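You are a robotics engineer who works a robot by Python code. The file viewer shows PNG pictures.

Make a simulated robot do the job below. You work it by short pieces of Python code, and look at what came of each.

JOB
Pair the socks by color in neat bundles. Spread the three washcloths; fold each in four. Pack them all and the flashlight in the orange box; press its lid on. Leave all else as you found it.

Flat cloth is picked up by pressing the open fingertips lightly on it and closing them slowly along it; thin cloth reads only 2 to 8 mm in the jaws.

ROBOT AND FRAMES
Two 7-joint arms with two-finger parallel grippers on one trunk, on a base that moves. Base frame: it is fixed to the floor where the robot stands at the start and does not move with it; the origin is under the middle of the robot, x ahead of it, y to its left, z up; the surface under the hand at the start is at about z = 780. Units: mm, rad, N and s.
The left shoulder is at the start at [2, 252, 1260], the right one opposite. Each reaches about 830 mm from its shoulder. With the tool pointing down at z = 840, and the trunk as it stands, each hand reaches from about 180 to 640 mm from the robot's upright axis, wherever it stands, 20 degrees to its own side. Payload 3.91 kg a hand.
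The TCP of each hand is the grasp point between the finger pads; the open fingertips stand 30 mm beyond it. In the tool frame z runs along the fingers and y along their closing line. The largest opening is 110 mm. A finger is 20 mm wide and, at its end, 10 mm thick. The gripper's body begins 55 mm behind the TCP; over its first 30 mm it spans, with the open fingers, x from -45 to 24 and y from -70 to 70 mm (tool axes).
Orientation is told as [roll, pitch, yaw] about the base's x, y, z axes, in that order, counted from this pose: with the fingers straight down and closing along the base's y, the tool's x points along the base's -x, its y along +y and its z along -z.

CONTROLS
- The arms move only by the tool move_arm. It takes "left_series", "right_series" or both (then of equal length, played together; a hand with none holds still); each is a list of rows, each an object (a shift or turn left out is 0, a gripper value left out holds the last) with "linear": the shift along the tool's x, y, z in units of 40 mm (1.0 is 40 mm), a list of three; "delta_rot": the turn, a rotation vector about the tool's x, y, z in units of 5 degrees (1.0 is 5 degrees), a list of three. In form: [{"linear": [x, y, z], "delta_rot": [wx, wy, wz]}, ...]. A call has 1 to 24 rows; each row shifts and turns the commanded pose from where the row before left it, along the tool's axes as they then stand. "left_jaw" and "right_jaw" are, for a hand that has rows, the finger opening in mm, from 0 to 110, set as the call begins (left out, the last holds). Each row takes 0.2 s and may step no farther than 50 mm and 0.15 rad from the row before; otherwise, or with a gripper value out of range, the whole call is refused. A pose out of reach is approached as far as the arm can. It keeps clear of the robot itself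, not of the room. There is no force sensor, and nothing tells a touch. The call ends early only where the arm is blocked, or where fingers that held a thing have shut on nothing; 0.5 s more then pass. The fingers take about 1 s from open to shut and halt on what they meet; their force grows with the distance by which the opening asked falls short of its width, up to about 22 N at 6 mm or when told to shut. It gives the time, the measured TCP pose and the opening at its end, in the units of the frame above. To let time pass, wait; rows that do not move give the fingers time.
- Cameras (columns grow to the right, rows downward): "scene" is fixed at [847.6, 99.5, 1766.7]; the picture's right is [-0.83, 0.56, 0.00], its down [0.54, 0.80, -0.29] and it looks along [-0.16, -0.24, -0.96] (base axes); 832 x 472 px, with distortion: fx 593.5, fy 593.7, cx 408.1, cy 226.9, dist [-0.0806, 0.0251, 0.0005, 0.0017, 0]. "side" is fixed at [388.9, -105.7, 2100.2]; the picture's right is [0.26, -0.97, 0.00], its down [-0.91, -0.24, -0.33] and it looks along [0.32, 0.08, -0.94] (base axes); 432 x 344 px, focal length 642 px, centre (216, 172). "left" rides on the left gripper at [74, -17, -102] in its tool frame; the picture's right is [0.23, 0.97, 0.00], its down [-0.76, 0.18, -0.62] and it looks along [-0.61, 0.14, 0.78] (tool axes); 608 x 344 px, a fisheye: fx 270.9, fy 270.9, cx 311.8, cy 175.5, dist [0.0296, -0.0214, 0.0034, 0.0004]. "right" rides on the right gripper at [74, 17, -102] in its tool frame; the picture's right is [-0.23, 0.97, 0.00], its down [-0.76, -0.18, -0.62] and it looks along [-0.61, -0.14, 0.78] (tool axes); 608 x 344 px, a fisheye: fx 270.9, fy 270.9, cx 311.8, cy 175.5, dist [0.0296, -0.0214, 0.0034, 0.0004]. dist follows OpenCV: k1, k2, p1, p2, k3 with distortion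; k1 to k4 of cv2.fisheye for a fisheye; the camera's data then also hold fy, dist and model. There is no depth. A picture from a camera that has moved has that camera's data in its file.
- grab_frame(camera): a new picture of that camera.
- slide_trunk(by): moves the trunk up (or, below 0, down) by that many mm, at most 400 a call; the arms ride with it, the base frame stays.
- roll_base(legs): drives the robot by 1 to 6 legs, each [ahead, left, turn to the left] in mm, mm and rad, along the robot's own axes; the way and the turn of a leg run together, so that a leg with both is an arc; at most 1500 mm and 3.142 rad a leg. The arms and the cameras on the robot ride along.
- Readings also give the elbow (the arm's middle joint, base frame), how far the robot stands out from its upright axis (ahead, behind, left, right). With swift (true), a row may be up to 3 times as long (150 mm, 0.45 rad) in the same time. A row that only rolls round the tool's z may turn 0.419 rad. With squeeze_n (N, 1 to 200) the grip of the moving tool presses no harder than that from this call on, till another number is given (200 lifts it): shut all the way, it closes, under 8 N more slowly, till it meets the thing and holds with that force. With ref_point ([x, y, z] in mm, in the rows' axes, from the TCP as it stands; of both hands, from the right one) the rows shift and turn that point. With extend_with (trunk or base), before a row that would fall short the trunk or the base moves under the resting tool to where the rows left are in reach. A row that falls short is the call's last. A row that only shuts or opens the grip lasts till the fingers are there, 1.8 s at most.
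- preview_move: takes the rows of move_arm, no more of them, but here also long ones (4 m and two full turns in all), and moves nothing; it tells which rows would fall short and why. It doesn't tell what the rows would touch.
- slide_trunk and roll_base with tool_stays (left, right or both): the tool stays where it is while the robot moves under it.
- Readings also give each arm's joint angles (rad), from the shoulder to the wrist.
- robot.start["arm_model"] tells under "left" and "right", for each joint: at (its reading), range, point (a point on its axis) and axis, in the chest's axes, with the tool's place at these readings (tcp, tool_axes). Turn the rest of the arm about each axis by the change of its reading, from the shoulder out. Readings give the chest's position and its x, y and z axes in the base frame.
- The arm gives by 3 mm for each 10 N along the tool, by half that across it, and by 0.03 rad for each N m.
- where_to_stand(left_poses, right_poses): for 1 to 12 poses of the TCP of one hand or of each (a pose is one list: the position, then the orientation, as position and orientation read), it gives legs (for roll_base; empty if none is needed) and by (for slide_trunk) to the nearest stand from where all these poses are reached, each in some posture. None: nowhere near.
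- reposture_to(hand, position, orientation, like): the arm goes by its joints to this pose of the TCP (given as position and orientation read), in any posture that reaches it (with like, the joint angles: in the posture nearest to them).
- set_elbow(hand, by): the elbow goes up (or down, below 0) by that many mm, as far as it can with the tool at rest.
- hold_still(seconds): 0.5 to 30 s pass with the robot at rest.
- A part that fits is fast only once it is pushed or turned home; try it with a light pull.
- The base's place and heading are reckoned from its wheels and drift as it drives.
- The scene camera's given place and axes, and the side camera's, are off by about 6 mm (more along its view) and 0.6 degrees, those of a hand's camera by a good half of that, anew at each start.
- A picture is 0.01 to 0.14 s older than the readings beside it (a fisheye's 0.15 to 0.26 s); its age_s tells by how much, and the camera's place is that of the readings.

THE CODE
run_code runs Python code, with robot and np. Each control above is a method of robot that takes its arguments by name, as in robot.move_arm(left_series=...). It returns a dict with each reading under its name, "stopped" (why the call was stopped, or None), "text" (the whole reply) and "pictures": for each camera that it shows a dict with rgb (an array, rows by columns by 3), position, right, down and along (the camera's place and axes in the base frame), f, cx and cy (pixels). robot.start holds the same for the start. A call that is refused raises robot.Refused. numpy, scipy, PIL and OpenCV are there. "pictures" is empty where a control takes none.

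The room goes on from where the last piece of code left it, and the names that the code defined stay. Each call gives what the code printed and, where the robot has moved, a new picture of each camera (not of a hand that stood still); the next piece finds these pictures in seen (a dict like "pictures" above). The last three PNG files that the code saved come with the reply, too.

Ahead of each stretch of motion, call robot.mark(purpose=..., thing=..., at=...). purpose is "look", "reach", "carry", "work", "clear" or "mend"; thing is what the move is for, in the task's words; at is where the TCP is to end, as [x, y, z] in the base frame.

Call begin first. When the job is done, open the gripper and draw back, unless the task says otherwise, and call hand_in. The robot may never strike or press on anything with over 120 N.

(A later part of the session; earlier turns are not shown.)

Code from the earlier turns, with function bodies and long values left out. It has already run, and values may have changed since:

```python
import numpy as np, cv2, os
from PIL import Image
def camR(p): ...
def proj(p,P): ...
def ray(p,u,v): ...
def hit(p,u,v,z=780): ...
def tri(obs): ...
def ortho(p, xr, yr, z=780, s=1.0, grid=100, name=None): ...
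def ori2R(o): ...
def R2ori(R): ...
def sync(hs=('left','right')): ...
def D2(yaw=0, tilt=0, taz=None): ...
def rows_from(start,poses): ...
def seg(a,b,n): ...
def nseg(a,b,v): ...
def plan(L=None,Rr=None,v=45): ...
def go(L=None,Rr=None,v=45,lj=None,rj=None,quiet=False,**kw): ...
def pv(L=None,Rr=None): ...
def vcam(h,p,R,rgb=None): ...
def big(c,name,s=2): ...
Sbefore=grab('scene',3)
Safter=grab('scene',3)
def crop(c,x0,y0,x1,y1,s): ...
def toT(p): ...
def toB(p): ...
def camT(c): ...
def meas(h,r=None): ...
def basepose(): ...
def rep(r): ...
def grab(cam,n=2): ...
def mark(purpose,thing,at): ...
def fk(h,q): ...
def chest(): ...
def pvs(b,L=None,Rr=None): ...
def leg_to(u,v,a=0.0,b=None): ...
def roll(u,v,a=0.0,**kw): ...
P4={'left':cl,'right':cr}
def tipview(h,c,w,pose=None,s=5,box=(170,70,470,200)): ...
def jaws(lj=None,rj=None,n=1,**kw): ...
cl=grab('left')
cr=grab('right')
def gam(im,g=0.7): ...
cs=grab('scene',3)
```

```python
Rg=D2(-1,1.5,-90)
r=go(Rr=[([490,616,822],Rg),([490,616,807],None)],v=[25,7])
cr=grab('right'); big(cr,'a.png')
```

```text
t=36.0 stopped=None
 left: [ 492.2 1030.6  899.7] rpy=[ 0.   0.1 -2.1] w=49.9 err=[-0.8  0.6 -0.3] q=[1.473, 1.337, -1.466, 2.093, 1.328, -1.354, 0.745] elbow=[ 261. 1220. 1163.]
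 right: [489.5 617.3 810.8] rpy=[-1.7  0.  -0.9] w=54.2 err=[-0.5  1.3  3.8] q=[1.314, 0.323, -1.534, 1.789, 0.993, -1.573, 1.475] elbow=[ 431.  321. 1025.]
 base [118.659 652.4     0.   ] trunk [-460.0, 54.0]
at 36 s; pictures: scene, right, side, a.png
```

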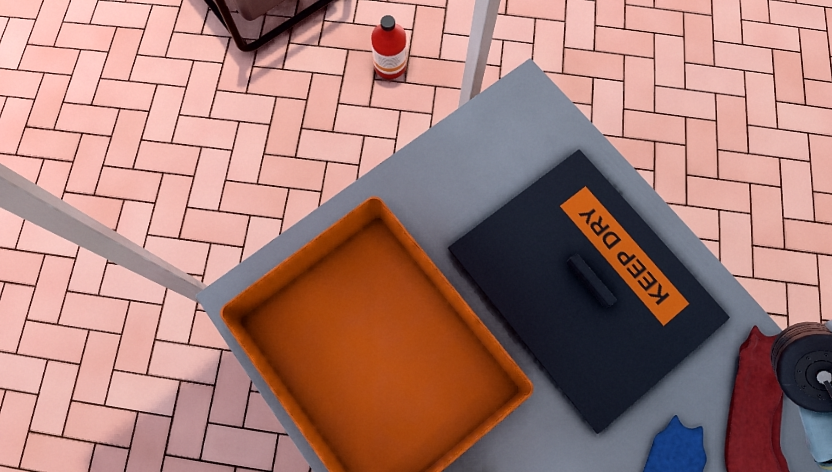

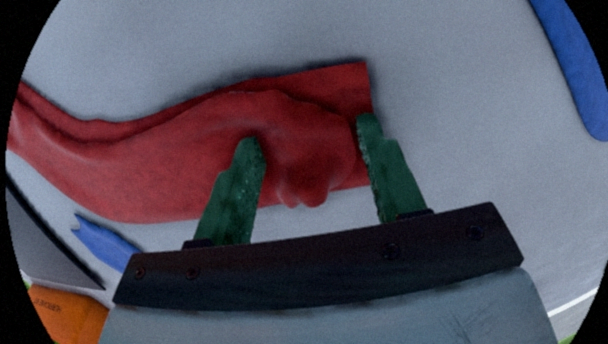

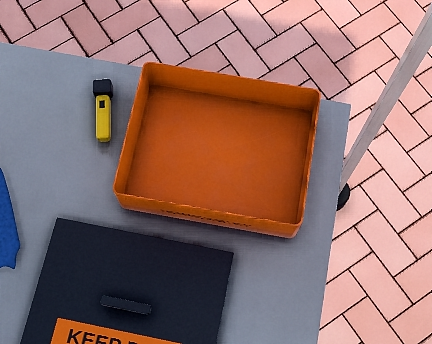

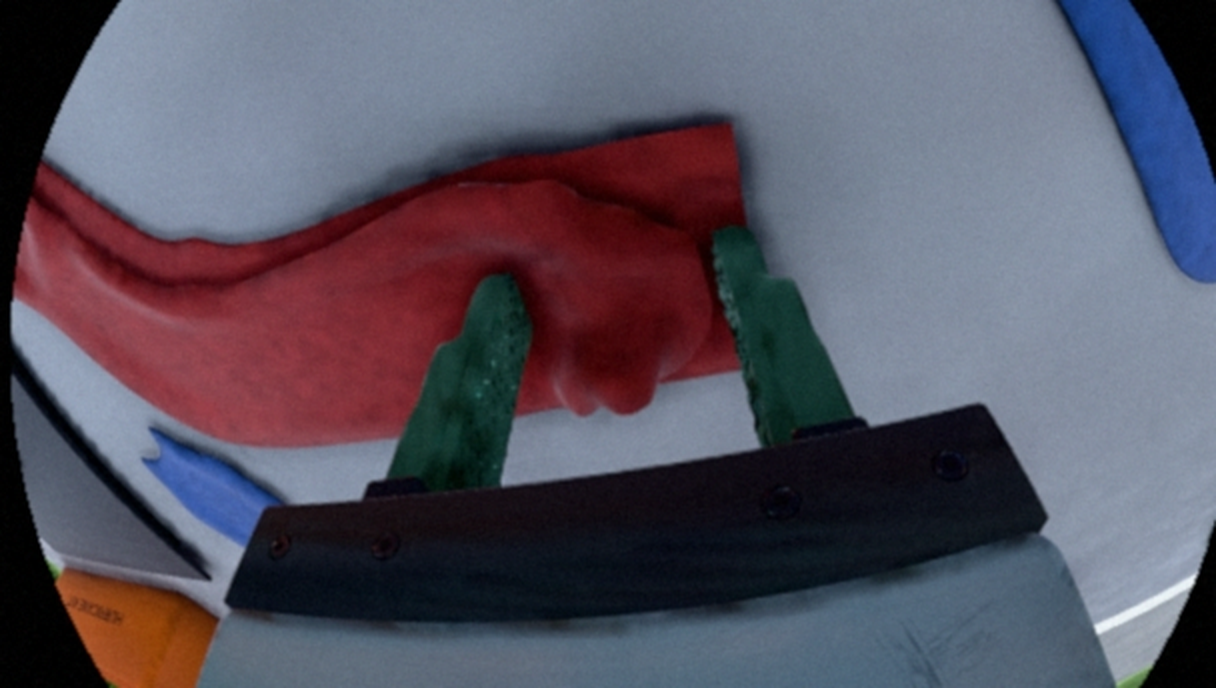

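```python
r=go(Rr=[([490,596,807],None),([490,594,807],None),([490,594,807],None),([490,594,807],None)],v=25,rj=0)
cr=grab('right'); big(cr,'a.png')
```

```text
t=37.4 stopped=None
 left: [ 492.4 1030.6  899.8] rpy=[ 0.   0.1 -2.1] w=49.9 err=[-0.6  0.6 -0.2] q=[1.473, 1.337, -1.464, 2.094, 1.328, -1.354, 0.745] elbow=[ 261. 1220. 1163.]
 right: [489.5 595.5 811.2] rpy=[-1.7 -0.4 -0.7] w=8.6 err=[-0.5  1.5  4.2] q=[1.311, 0.389, -1.529, 1.841, 0.986, -1.567, 1.459] elbow=[ 426.  300. 1027.]
 base [118.659 652.4     0.   ] trunk [-460.0, 54.0]
at 38 s; pictures: scene, right, side, a.png
```

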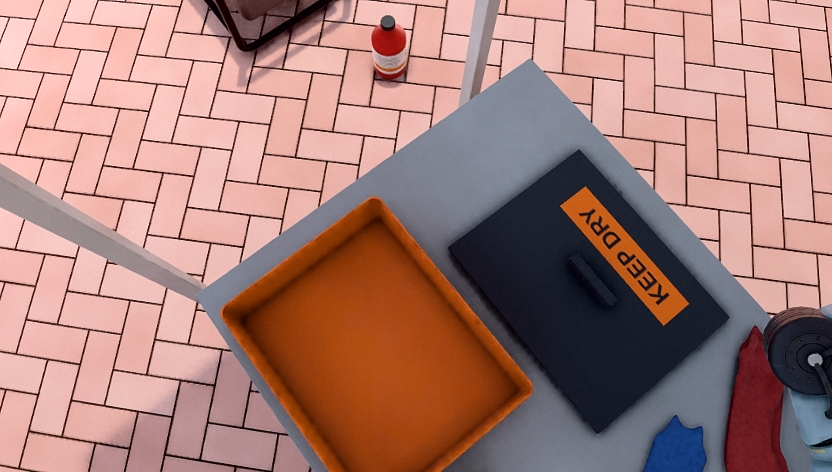

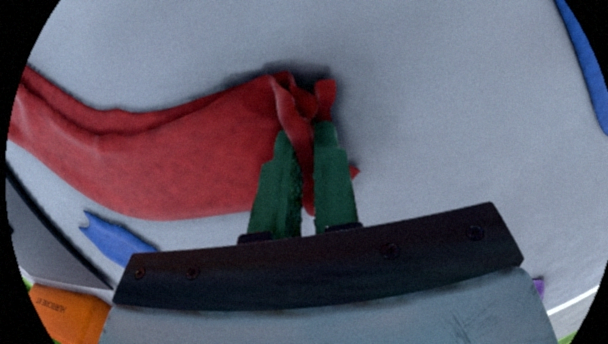

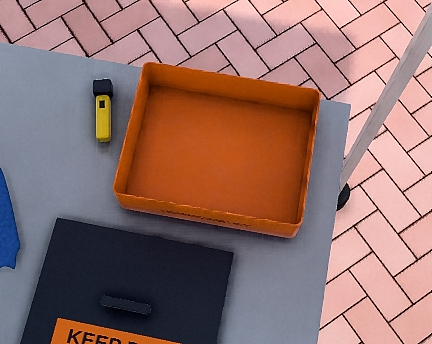

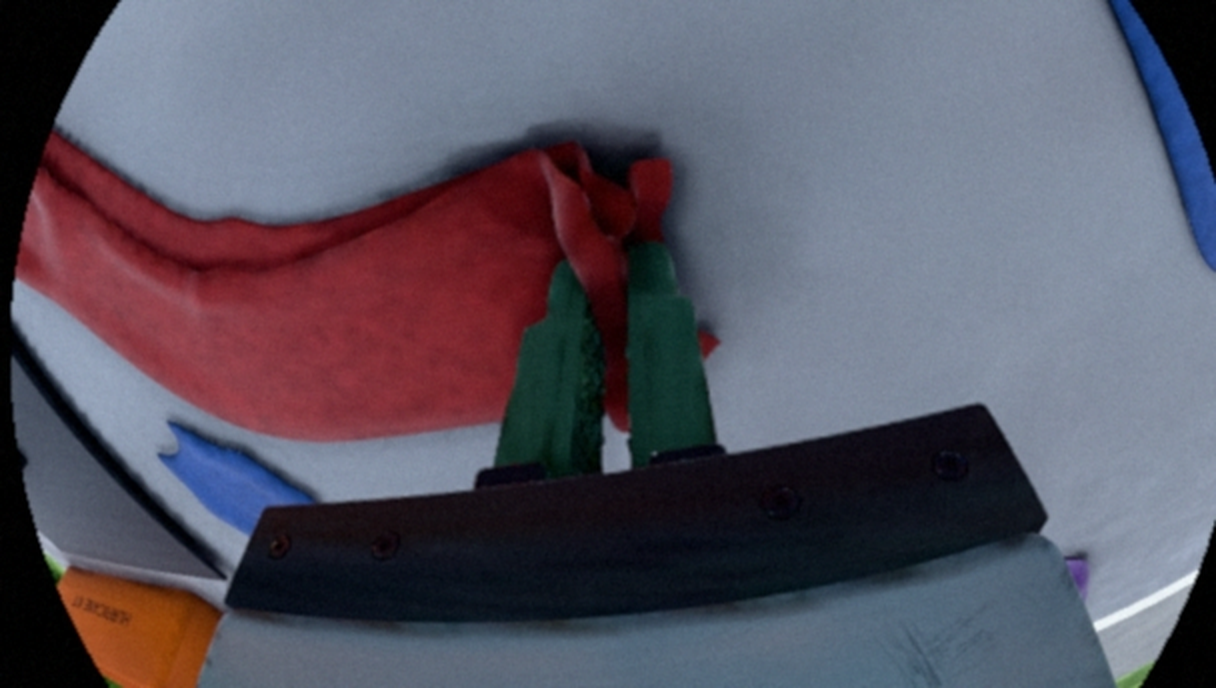

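```python
def arc(p0,p1,h,y0,y1,n=8,f0=0,f1=1):
    p0=np.array(p0,float);p1=np.array(p1,float);W=[]
    for i in range(1,n+1):
        ph=np.pi*(f0+(f1-f0)*i/n); s=(1-np.cos(ph))/2
        p=p0+(p1-p0)*s; p[2]+=h*np.sin(ph); W.append((p,D2(y0+(y1-y0)*s)))
    return W
mark('work','red socks',[366,358,824])
r=go(Rr=arc([490,594,811],[366,358,824],100,-1,-53,n=12),v=35)
cr=grab('right'); big(cr,'a.png'); cs=grab('scene'); Image.fromarray(gam(crop(cs,640,300,832,472,4))).save('b.png')
```

```text
t=40.3 stopped=None
 left: [ 492.7 1030.6  900. ] rpy=[ 0.   0.1 -2.1] w=49.9 err=[-0.3  0.6 -0. ] q=[1.475, 1.339, -1.463, 2.094, 1.33, -1.354, 0.745] elbow=[ 261. 1220. 1163.]
 right: [366.7 357.9 825.1] rpy=[ -0.1   0.1 -52.8] w=7.7 err=[ 0.7 -0.1  1.1] q=[0.997, 1.265, -1.389, 2.421, 0.873, -1.333, 2.135] elbow=[ 242.   90. 1106.]
 base [118.659 652.4     0.   ] trunk [-460.0, 54.0]
at 42 s; pictures: scene, right, side, a.png, b.png
```

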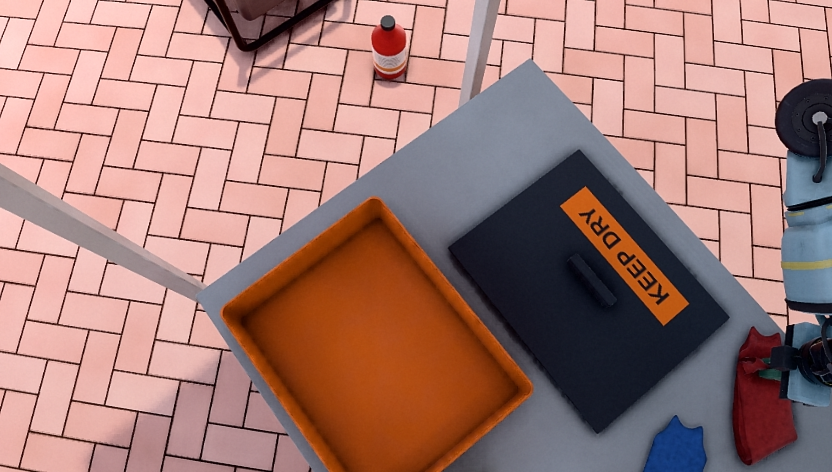

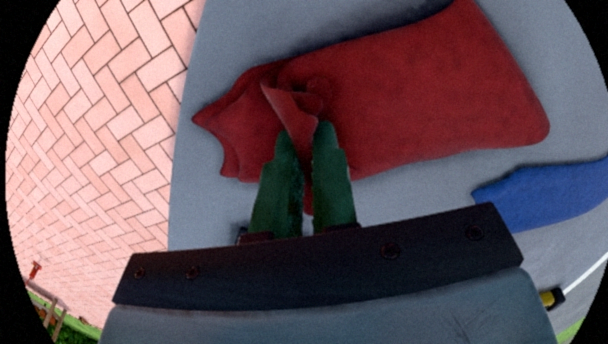

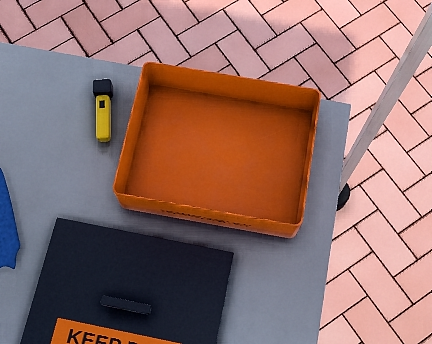

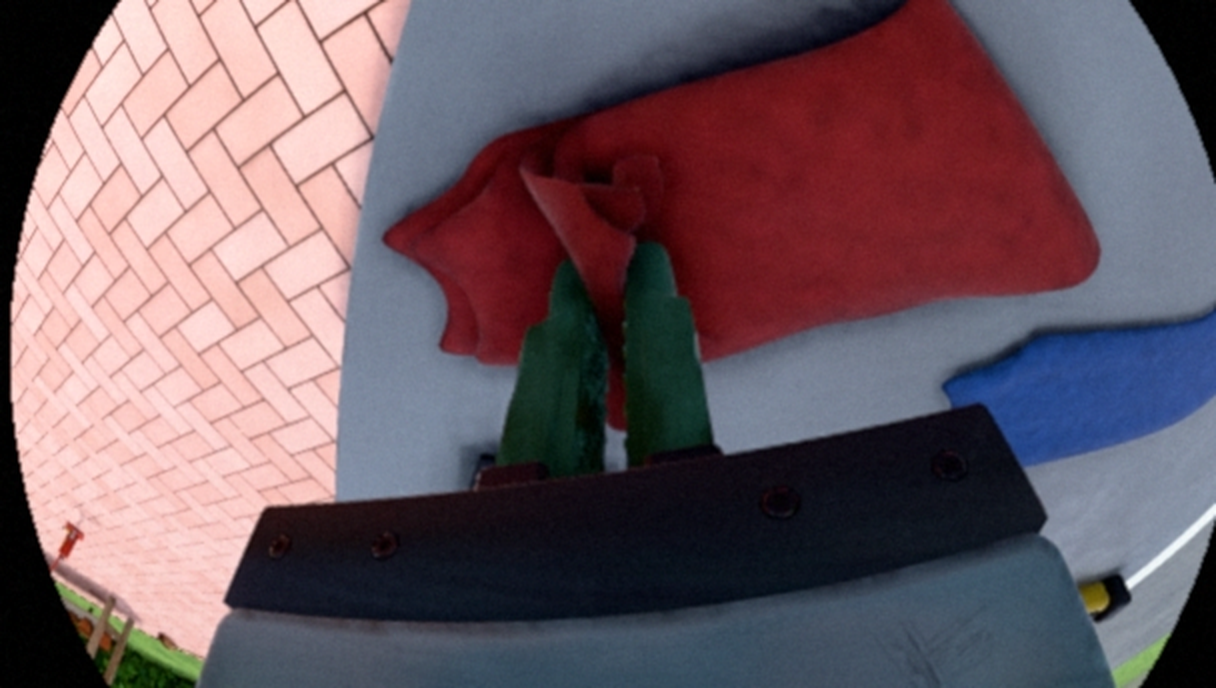

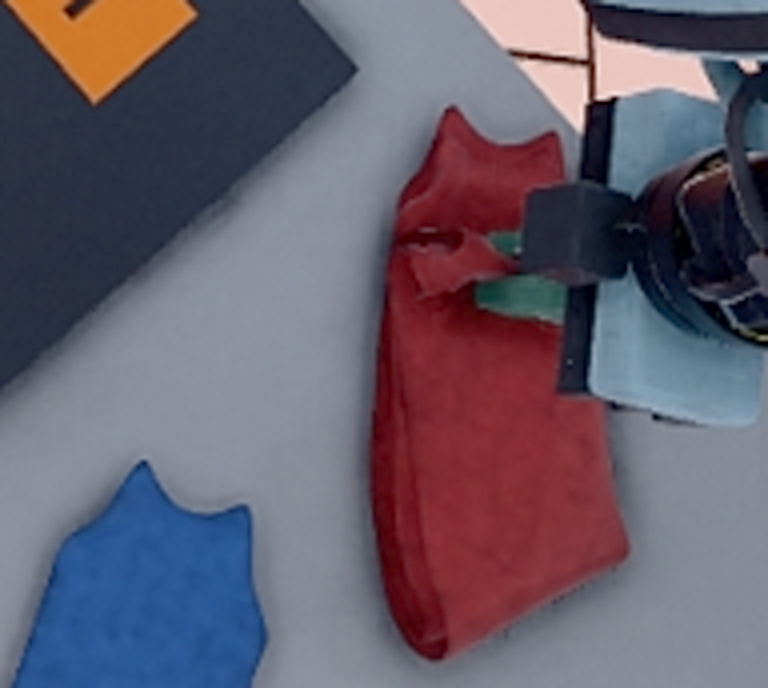

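```python
b_=np.array([-0.8,-0.6,0]); p0=np.array([366,358,824.])
mark('clear','red socks',[450,425,880])
Rt=D2(-53,15,-143)
W=[(p0+b_*10+[0,0,1],D2(-53,6,-143)),(p0+b_*36+[0,0,3],Rt),(p0+b_*38+[0,0,45],Rt),([450,425,885],D2(-53))]
pv(Rr=W)
r=go(Rr=W,v=[10,14,22,40],rj=28)
cr=grab('right'); ortho(cr,(280,600),(250,600),z=790,s=2.5,grid=50,name='a.png'); cs=grab('scene'); Image.fromarray(gam(crop(cs,640,300,832,472,4))).save('b.png')
```

```text
every row is in reach
t=44.8 stopped=None
 left: [ 492.9 1030.5  899.9] rpy=[ 0.   0.1 -2.1] w=49.9 err=[-0.1  0.5 -0.1] q=[1.475, 1.337, -1.464, 2.093, 1.328, -1.354, 0.744] elbow=[ 261. 1220. 1163.]
 right: [450.2 425.8 885.9] rpy=[  0.    0.  -52.8] w=27.6 err=[0.2 0.8 0.9] q=[1.216, 0.963, -1.265, 2.295, 1.11, -1.614, 2.18] elbow=[ 331.  141. 1076.]
 base [118.659 652.4     0.   ] trunk [-460.0, 54.0]
at 45 s; pictures: scene, right, side, a.png, b.png
```

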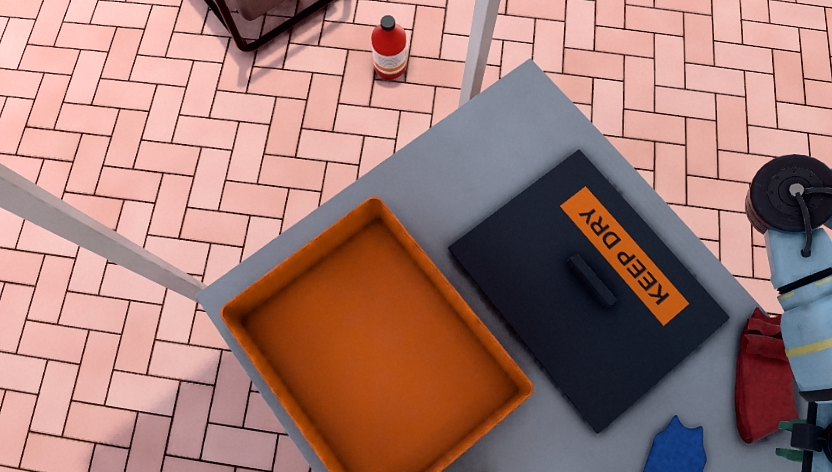

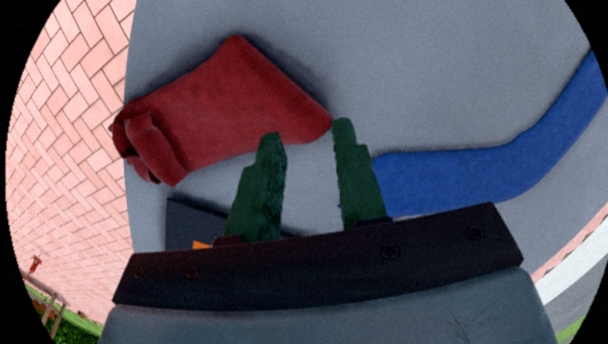

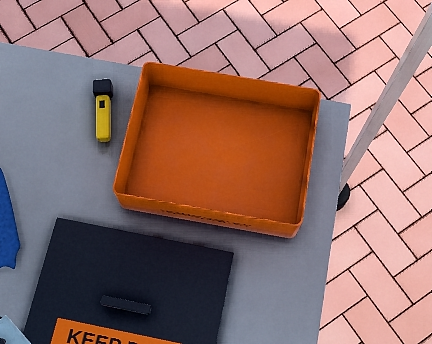

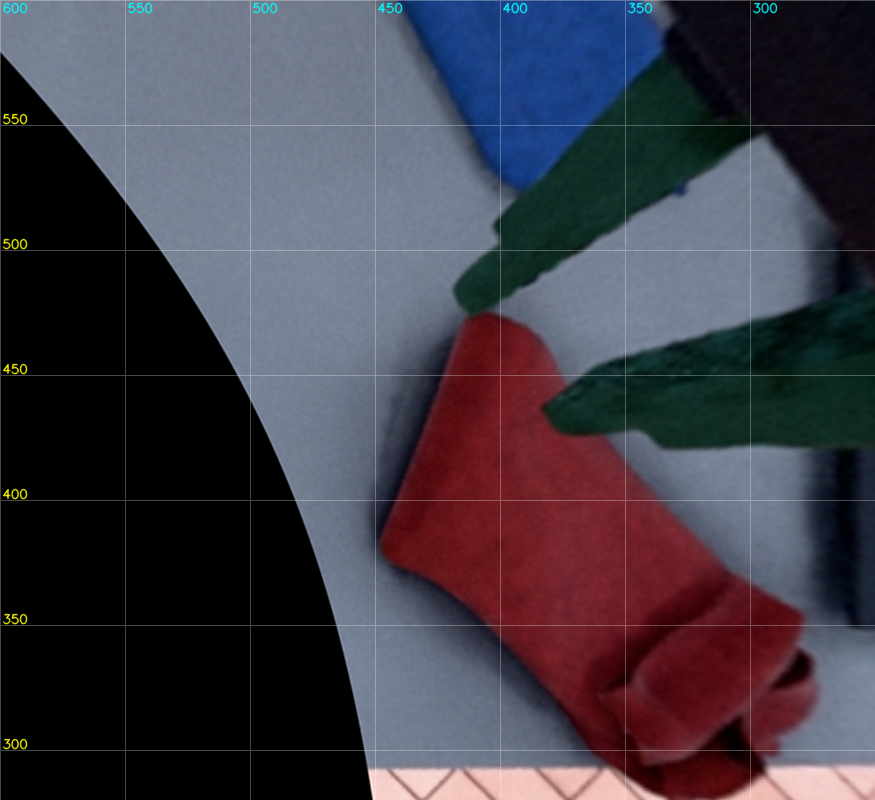

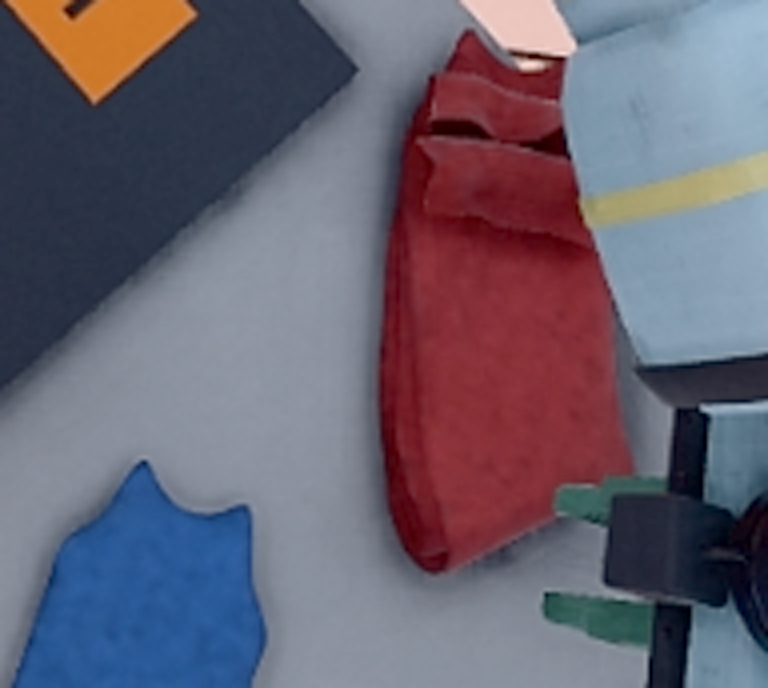

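```python
ax=np.array([0.78,0.63,0]); G=np.array([414,419,0.])
mark('reach','red socks',[414,419,809])
Rg=D2(-51,5,-141)
r=go(Rr=[(G+[0,0,835],Rg),(G+[0,0,816],None),(G+[0,0,807.5],None)],v=[20,12,5],rj=56)
cr=grab('right'); big(cr,'a.png')
```

```text
t=46.7 stopped=None
 left: [ 492.6 1031.   898.9] rpy=[ 0.   0.1 -2.1] w=49.9 err=[-0.4  1.  -1.1] q=[1.473, 1.337, -1.464, 2.093, 1.328, -1.354, 0.744] elbow=[ 261. 1220. 1163.]
 right: [414.5 419.7 811.8] rpy=[ -5.4  -0.1 -50.6] w=55.7 err=[0.5 0.7 4.3] q=[1.101, 0.939, -1.395, 2.225, 0.963, -1.552, 2.155] elbow=[ 316.  147. 1049.]
 base [118.659 652.4     0.   ] trunk [-460.0, 54.0]
at 47 s; pictures: scene, right, side, a.png
```

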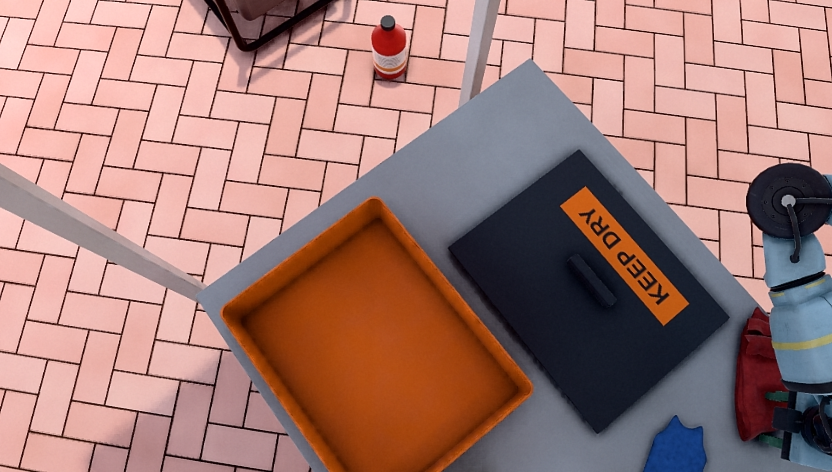

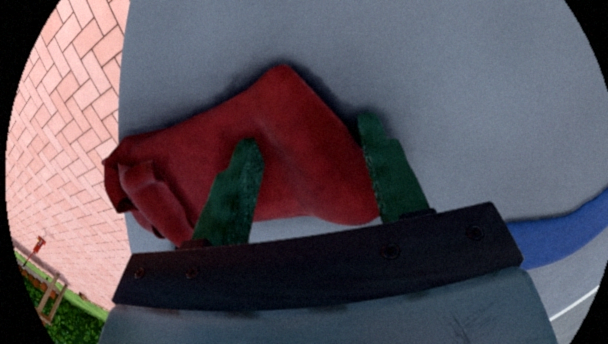

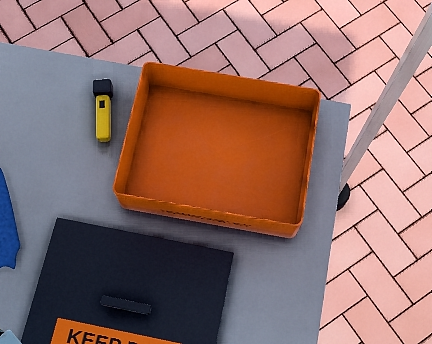

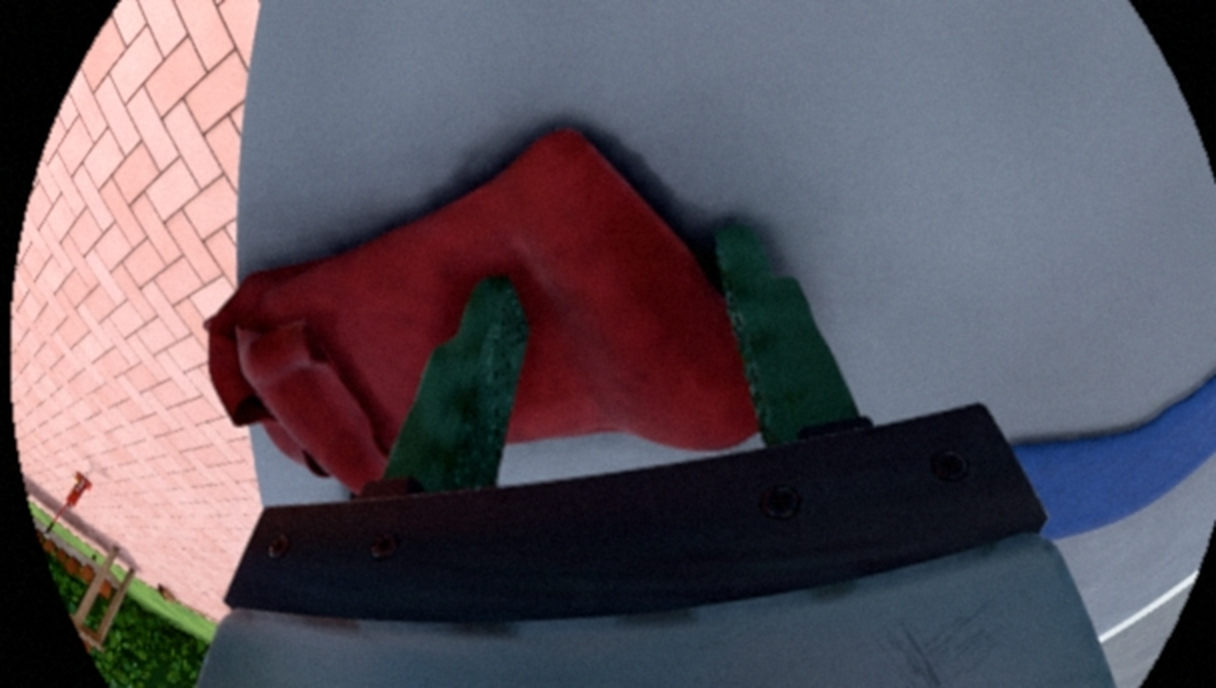

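```python
r=jaws(rj=0)
cr=grab('right'); big(cr,'a.png'); cs=grab('scene'); Image.fromarray(gam(crop(cs,640,300,832,472,4))).save('b.png')
```

```text
t=48.9 stopped=None
 left: [ 492.4 1030.8  899.3] rpy=[ 0.   0.1 -2.1] w=49.9 err=[-0.6  0.8 -0.7] q=[1.475, 1.337, -1.464, 2.093, 1.33, -1.354, 0.744] elbow=[ 261. 1220. 1163.]
 right: [413.8 419.7 814.1] rpy=[ -5.3  -0.4 -50.6] w=10.8 err=[-0.2  0.7  6.6] q=[1.101, 0.941, -1.391, 2.234, 0.96, -1.559, 2.161] elbow=[ 316.  147. 1049.]
 base [118.659 652.4     0.   ] trunk [-460.0, 54.0]
at 49 s; pictures: scene, right, side, a.png, b.png
```

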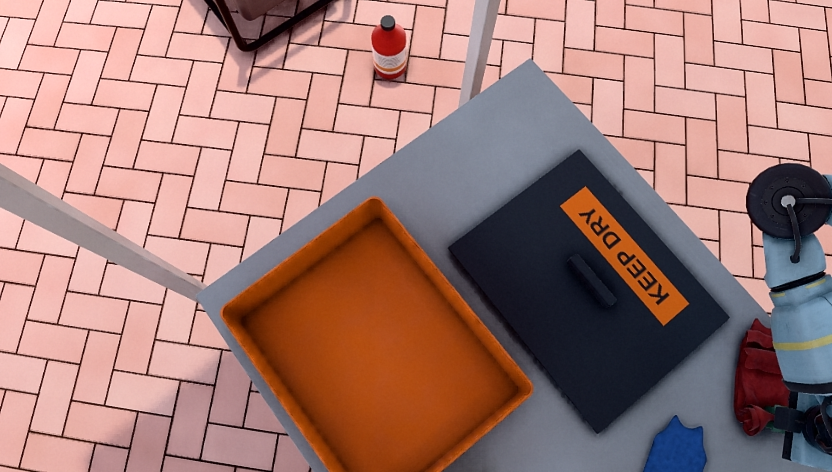

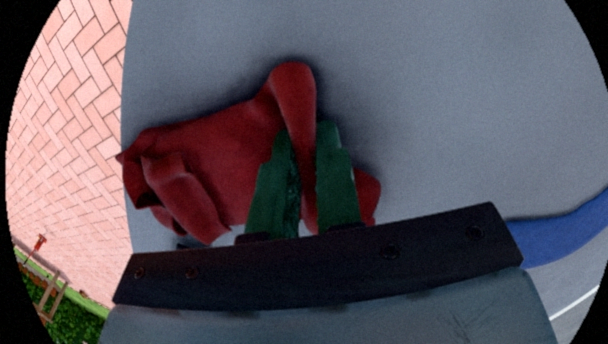

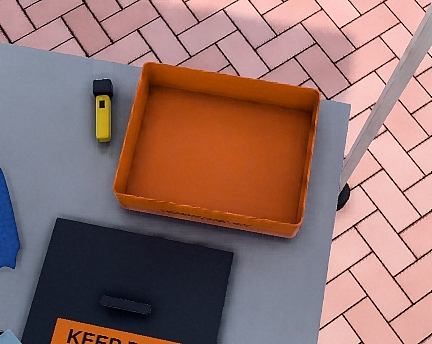

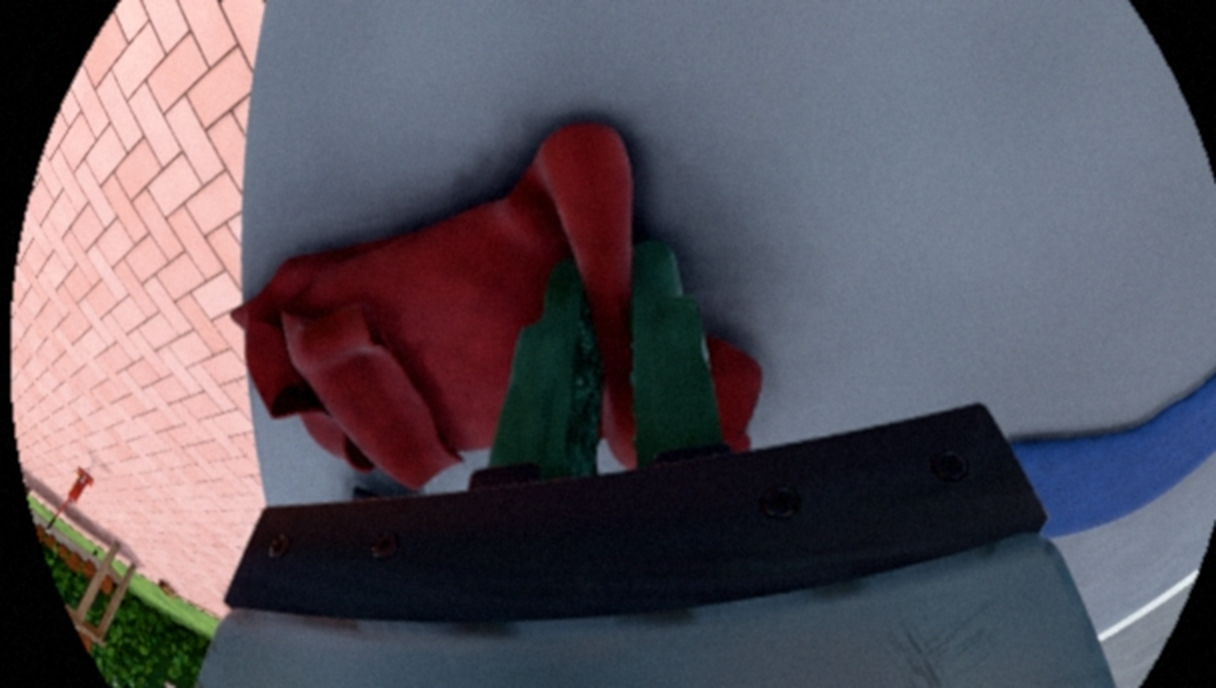

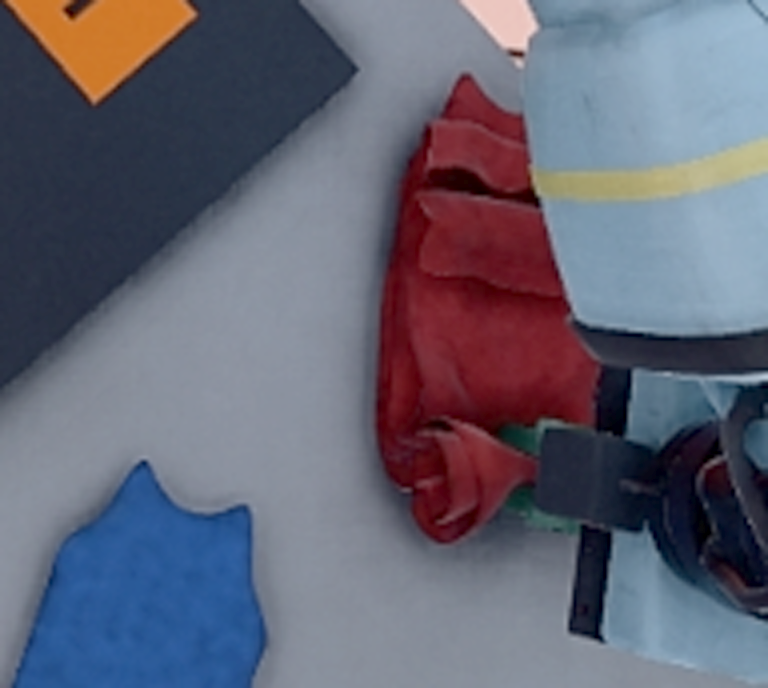

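```python
G0=np.array([414,419,0.]); G1=G0+ax*40+[15,0,0]; G2=G1-ax*118
mark('work','red socks',G2+[0,0,836])
W=[(G0+[0,0,820],D2(-51)),(G1+[0,0,822],D2(-51))]+arc(G1+[0,0,822],G2+[0,0,838],52,-51,-51,n=8)
pv(Rr=W)
r=go(Rr=W,v=[10,20]+[30]*8)
cr=grab('right'); big(cr,'a.png'); cs=grab('scene'); Image.fromarray(gam(crop(cs,640,300,832,472,4))).save('b.png')
```

```text
every row is in reach
t=51.9 stopped=None
 left: [ 493.1 1030.7  899.4] rpy=[ 0.   0.1 -2.1] w=49.9 err=[ 0.1  0.7 -0.6] q=[1.475, 1.337, -1.464, 2.093, 1.328, -1.354, 0.744] elbow=[ 261. 1220. 1163.]
 right: [368.4 370.3 838.7] rpy=[ -0.2  -0.1 -50.6] w=9.6 err=[0.2 0.5 0.7] q=[1.011, 1.232, -1.36, 2.452, 0.895, -1.401, 2.129] elbow=[ 251.   95. 1100.]
 base [118.659 652.4     0.   ] trunk [-460.0, 54.0]
at 52 s; pictures: scene, right, side, a.png, b.png
```

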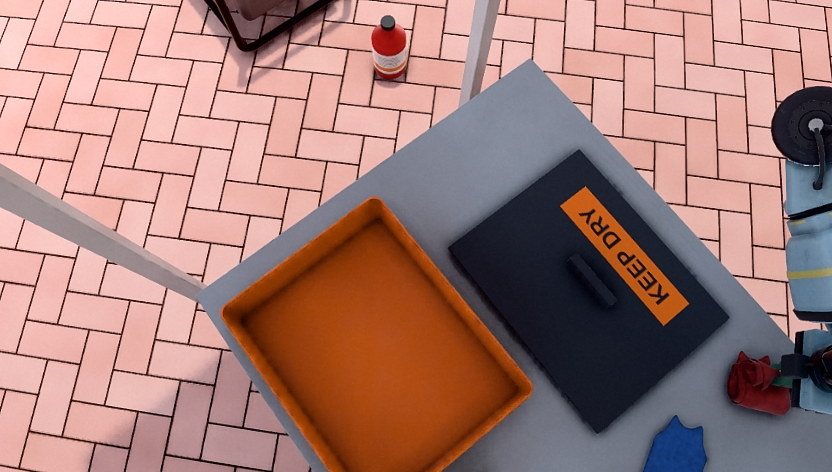

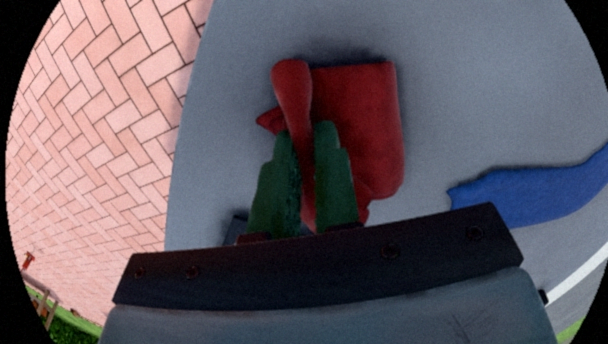

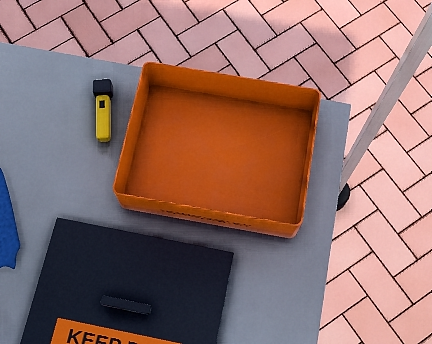

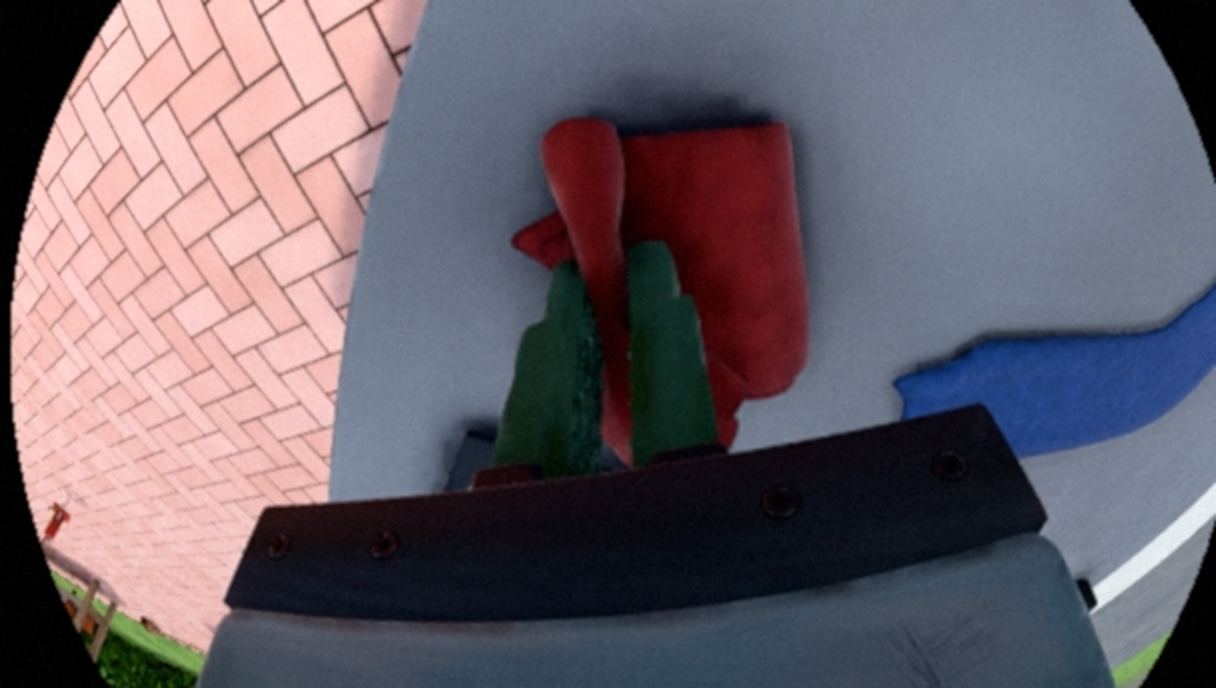

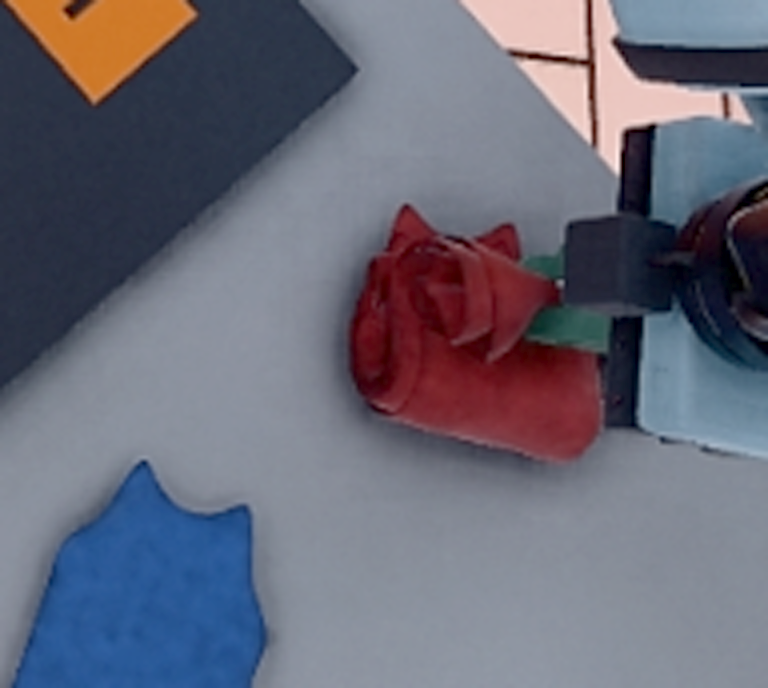

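```python
mark('clear','red socks',[400,400,900])
G3=G2-ax*14
W=[(G3+[0,0,835],D2(-51,3,-141)),(G3+[0,0,836],None),(G3+[0,0,880],D2(-51,12,-141)),([410,410,905],D2(-52,4,-141))]
pv(Rr=W)
r=go(Rr=W,v=[15,10,18,35],rj=40)
cr=grab('right'); big(cr,'a.png'); cs=grab('scene'); Image.fromarray(gam(crop(cs,640,300,832,472,4))).save('b.png')
```

```text
every row is in reach
t=54.0 stopped=None
 left: [ 493.1 1030.6  899.5] rpy=[ 0.   0.1 -2.1] w=49.9 err=[ 0.1  0.6 -0.5] q=[1.477, 1.339, -1.463, 2.096, 1.33, -1.356, 0.745] elbow=[ 261. 1220. 1162.]
 right: [410.6 410.4 905.7] rpy=[ -4.3   0.1 -51.5] w=40.6 err=[0.6 0.4 0.7] q=[1.237, 1.031, -1.265, 2.419, 1.192, -1.689, 2.222] elbow=[ 319.  128. 1089.]
 base [118.659 652.4     0.   ] trunk [-460.0, 54.0]
at 54 s; pictures: scene, right, side, a.png, b.png
```

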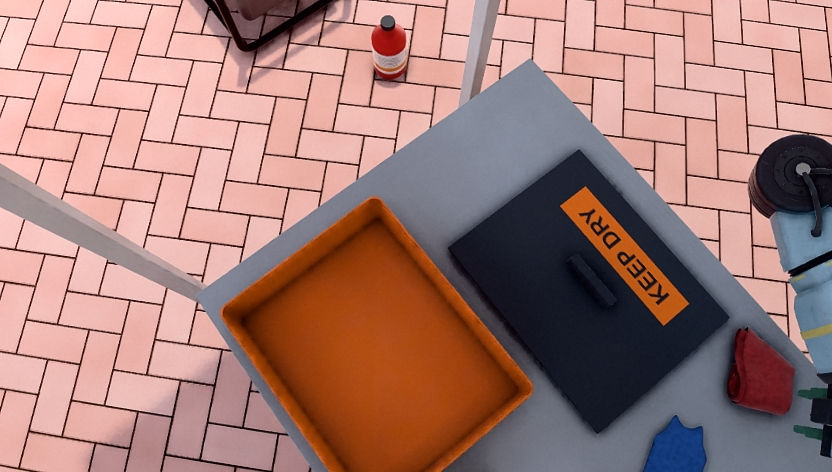

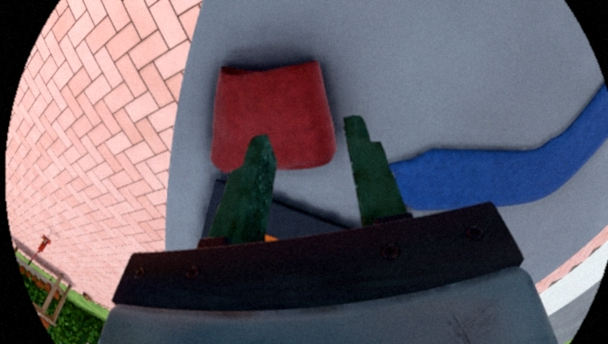

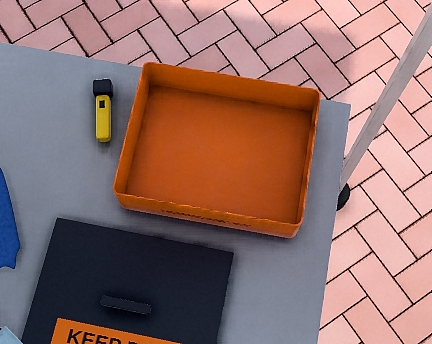

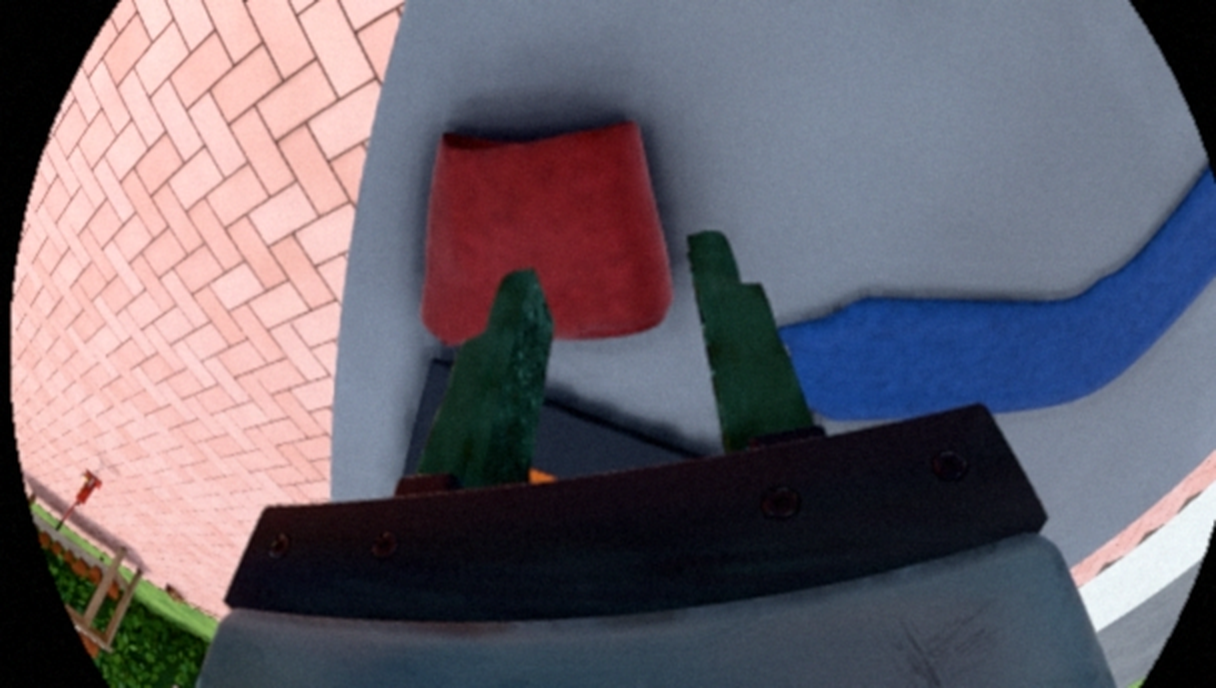

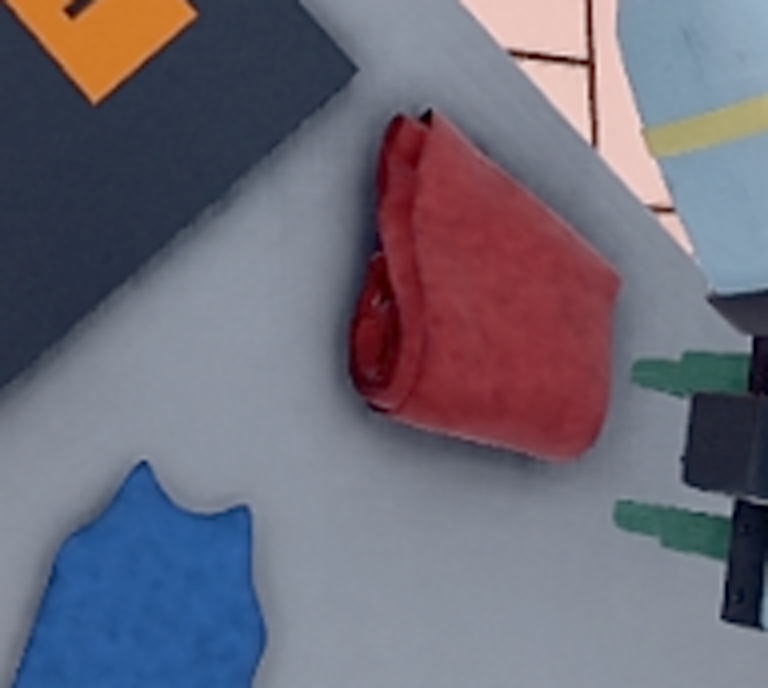

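```python
c4=dict(P4['right']); c4['position']=c4['position']-[118.56,652.4,0]
print(tri([(Sbefore if False else Safter,694.7,56.7),(c4,37,147)]),tri([(Safter,712.3,77.7),(c4,34,118)]))
print(tri([(Safter,686,76),(c4,51,137)]),tri([(Safter,696,88),(c4,51,118)]))
for z in(900,950,1000,1050): print('torso lower edge',z,hit(Safter,723,18,z).round(),hit(Safter,825,128,z).round())
for z in(400,500,600): print('knee',z,hit(Safter,610,135,z).round(),hit(Safter,670,205,z).round())
print('A->B'); pv(L=[([745,620,880],D2(3,22)),([742,620,812],D2(3,22)),([720,620,930],D2(3,22)),([560,970,930],D2(-3,22)),([490,1005,816],D2(-3,22))],
   Rr=[([570,385,880],D2(-59)),([570,385,808],D2(-59)),([565,390,930],D2(-59)),([450,745,930],D2(-54)),([378,772,812],D2(-54)),([360,758,812],D2(-54))])
print('B->A at base 165,500'); pvs([165,500],L=[([805,555,930],D2(3,12)),([738,590,816],D2(3,12))],Rr=[([660,370,930],D2(-59)),([590,400,812],D2(-59))])
```

```text
(array([ -31.3, -139.6,  701. ]), [4.8, 4.8]) (array([-41.2, -85.6, 684.2]), [6.1, 6.1])
(array([   3.9, -118.8,  684.2]), [5.6, 5.6]) (array([ -7.5, -89.6, 666. ]), [7.0, 7.0])
torso lower edge 900 [  31. -124.  900.] [ 33. 130. 900.]
torso lower edge 950 [  78. -111.  950.] [ 80. 128. 950.]
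torso lower edge 1000 [ 125.  -98. 1000.] [ 127.  126. 1000.]
torso lower edge 1050 [ 172.  -85. 1050.] [ 174.  124. 1050.]
knee 400 [  58. -154.  400.] [ 54.  75. 400.]
knee 500 [ 116. -135.  500.] [112.  77. 500.]
knee 600 [ 174. -117.  600.] [170.  79. 600.]
A->B
Traceback (most recent call last):
  File "code31", line 7, in <module>
    print('A->B'); pv(L=[([745,620,880],D2(3,22)),([742,620,812],D2(3,22)),([720,620,930],D2(3,22)),([560,970,930],D2(-3,22)),([490,1005,816],D2(-3,22))],
                   ~~^^^^^^^^^^^^^^^^^^^^^^^^^^^^^^^^^^^^^^^^^^^^^^^^^^^^^^^^^^^^^^^^^^^^^^^^^^^^^^^^^^^^^^^^^^^^^^^^^^^^^^^^^^^^^^^^^^^^^^^^^^^^^^^^^^^^^
  File "code4", line 72, in pv
    r=robot.preview_move(**a); print(r['text']); return r
Refused: give rows for one hand, or as many for the one as for the other
at 54 s; pictures: none, as the robot has not moved
```

```python
print('pick B'); pv(L=[([490,1032,880],D2(-3)),([490,1010,812],D2(-3)),([520,1000,930],D2(-3))],Rr=[([365,755,880],D2(-54)),([380,768,808],D2(-54)),([410,765,930],D2(-54))])
for b in([180,520],[190,500]):
  print('B->A at',b); pvs(b,L=[([600,860,930],D2(0)),([805,555,930],D2(3)),([738,590,816],D2(3)),([738,620,816],D2(3)),([738,900,900],D2(3))],Rr=[([480,630,930],D2(-55)),([660,350,930],D2(-59)),([590,400,812],D2(-59)),([570,390,812],D2(-59)),([735,625,860],D2(3))])
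```

```text
pick B
every row is in reach
B->A at [180, 520]
right hand would fall short: row 5 (row 5: the arm would meet the robot's body; short by 17.0 mm and 0.07 rad; the last pose is in reach with the trunk moved by -150.0 mm; with extend_with the robot looks for a place from which the rows are in reach)
B->A at [190, 500]
right hand would fall short: row 5 (row 5: the arm would meet the robot's body; short by 24.0 mm and 0.087 rad; the last pose is in reach with the trunk moved by -100.0 mm; with extend_with the robot looks for a place from which the rows are in reach)
at 54 s; pictures: scene, side
```

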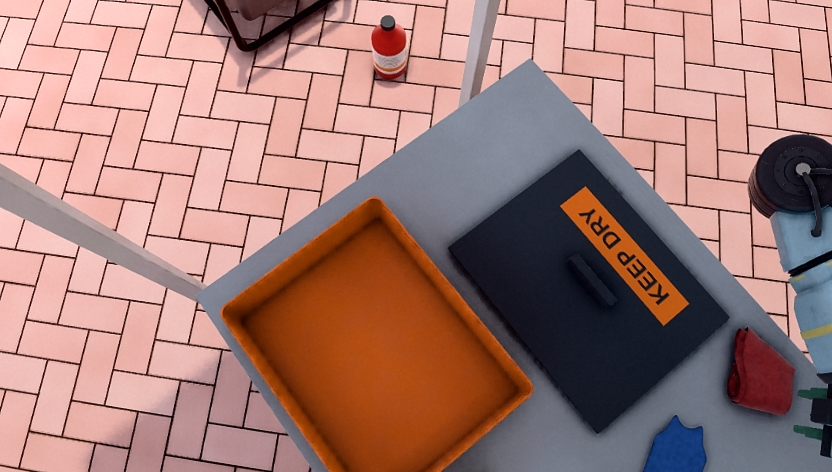

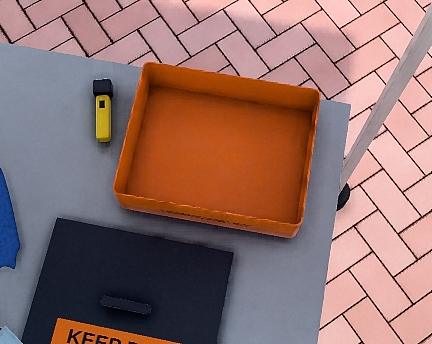

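```python
mark('reach','blue sock',[358,755,870])
r=go(L=[([492,1033,885],D2(-3)),([490,1034,870],D2(-3))],Rr=[([410,600,900],D2(-53)),([358,755,870],D2(-54))],lj=52,rj=52)
cl=grab('left');cr=grab('right')
ortho(cl,(350,650),(800,1200),z=783,s=2.5,grid=50,name='a.png');ortho(cr,(250,600),(650,1000),z=783,s=2.5,grid=50,name='b.png');
```

```text
t=56.3 stopped=None
 left: [ 490.2 1034.8  870. ] rpy=[ 0.1  0.1 -3. ] w=52.8 err=[ 0.2  0.8 -0. ] q=[1.419, 1.325, -1.492, 2.059, 1.276, -1.288, 0.723] elbow=[ 262. 1218. 1155.]
 right: [356.9 756.2 869.7] rpy=[ -0.2  -0.2 -53.7] w=52.6 err=[-1.1  1.2 -0.3] q=[1.204, -0.098, -1.525, 1.852, 0.918, -1.85, 2.772] elbow=[413. 460. 994.]
 base [118.659 652.4     0.   ] trunk [-460.0, 54.0]
at 56 s; pictures: scene, right, left, side, a.png, b.png
```

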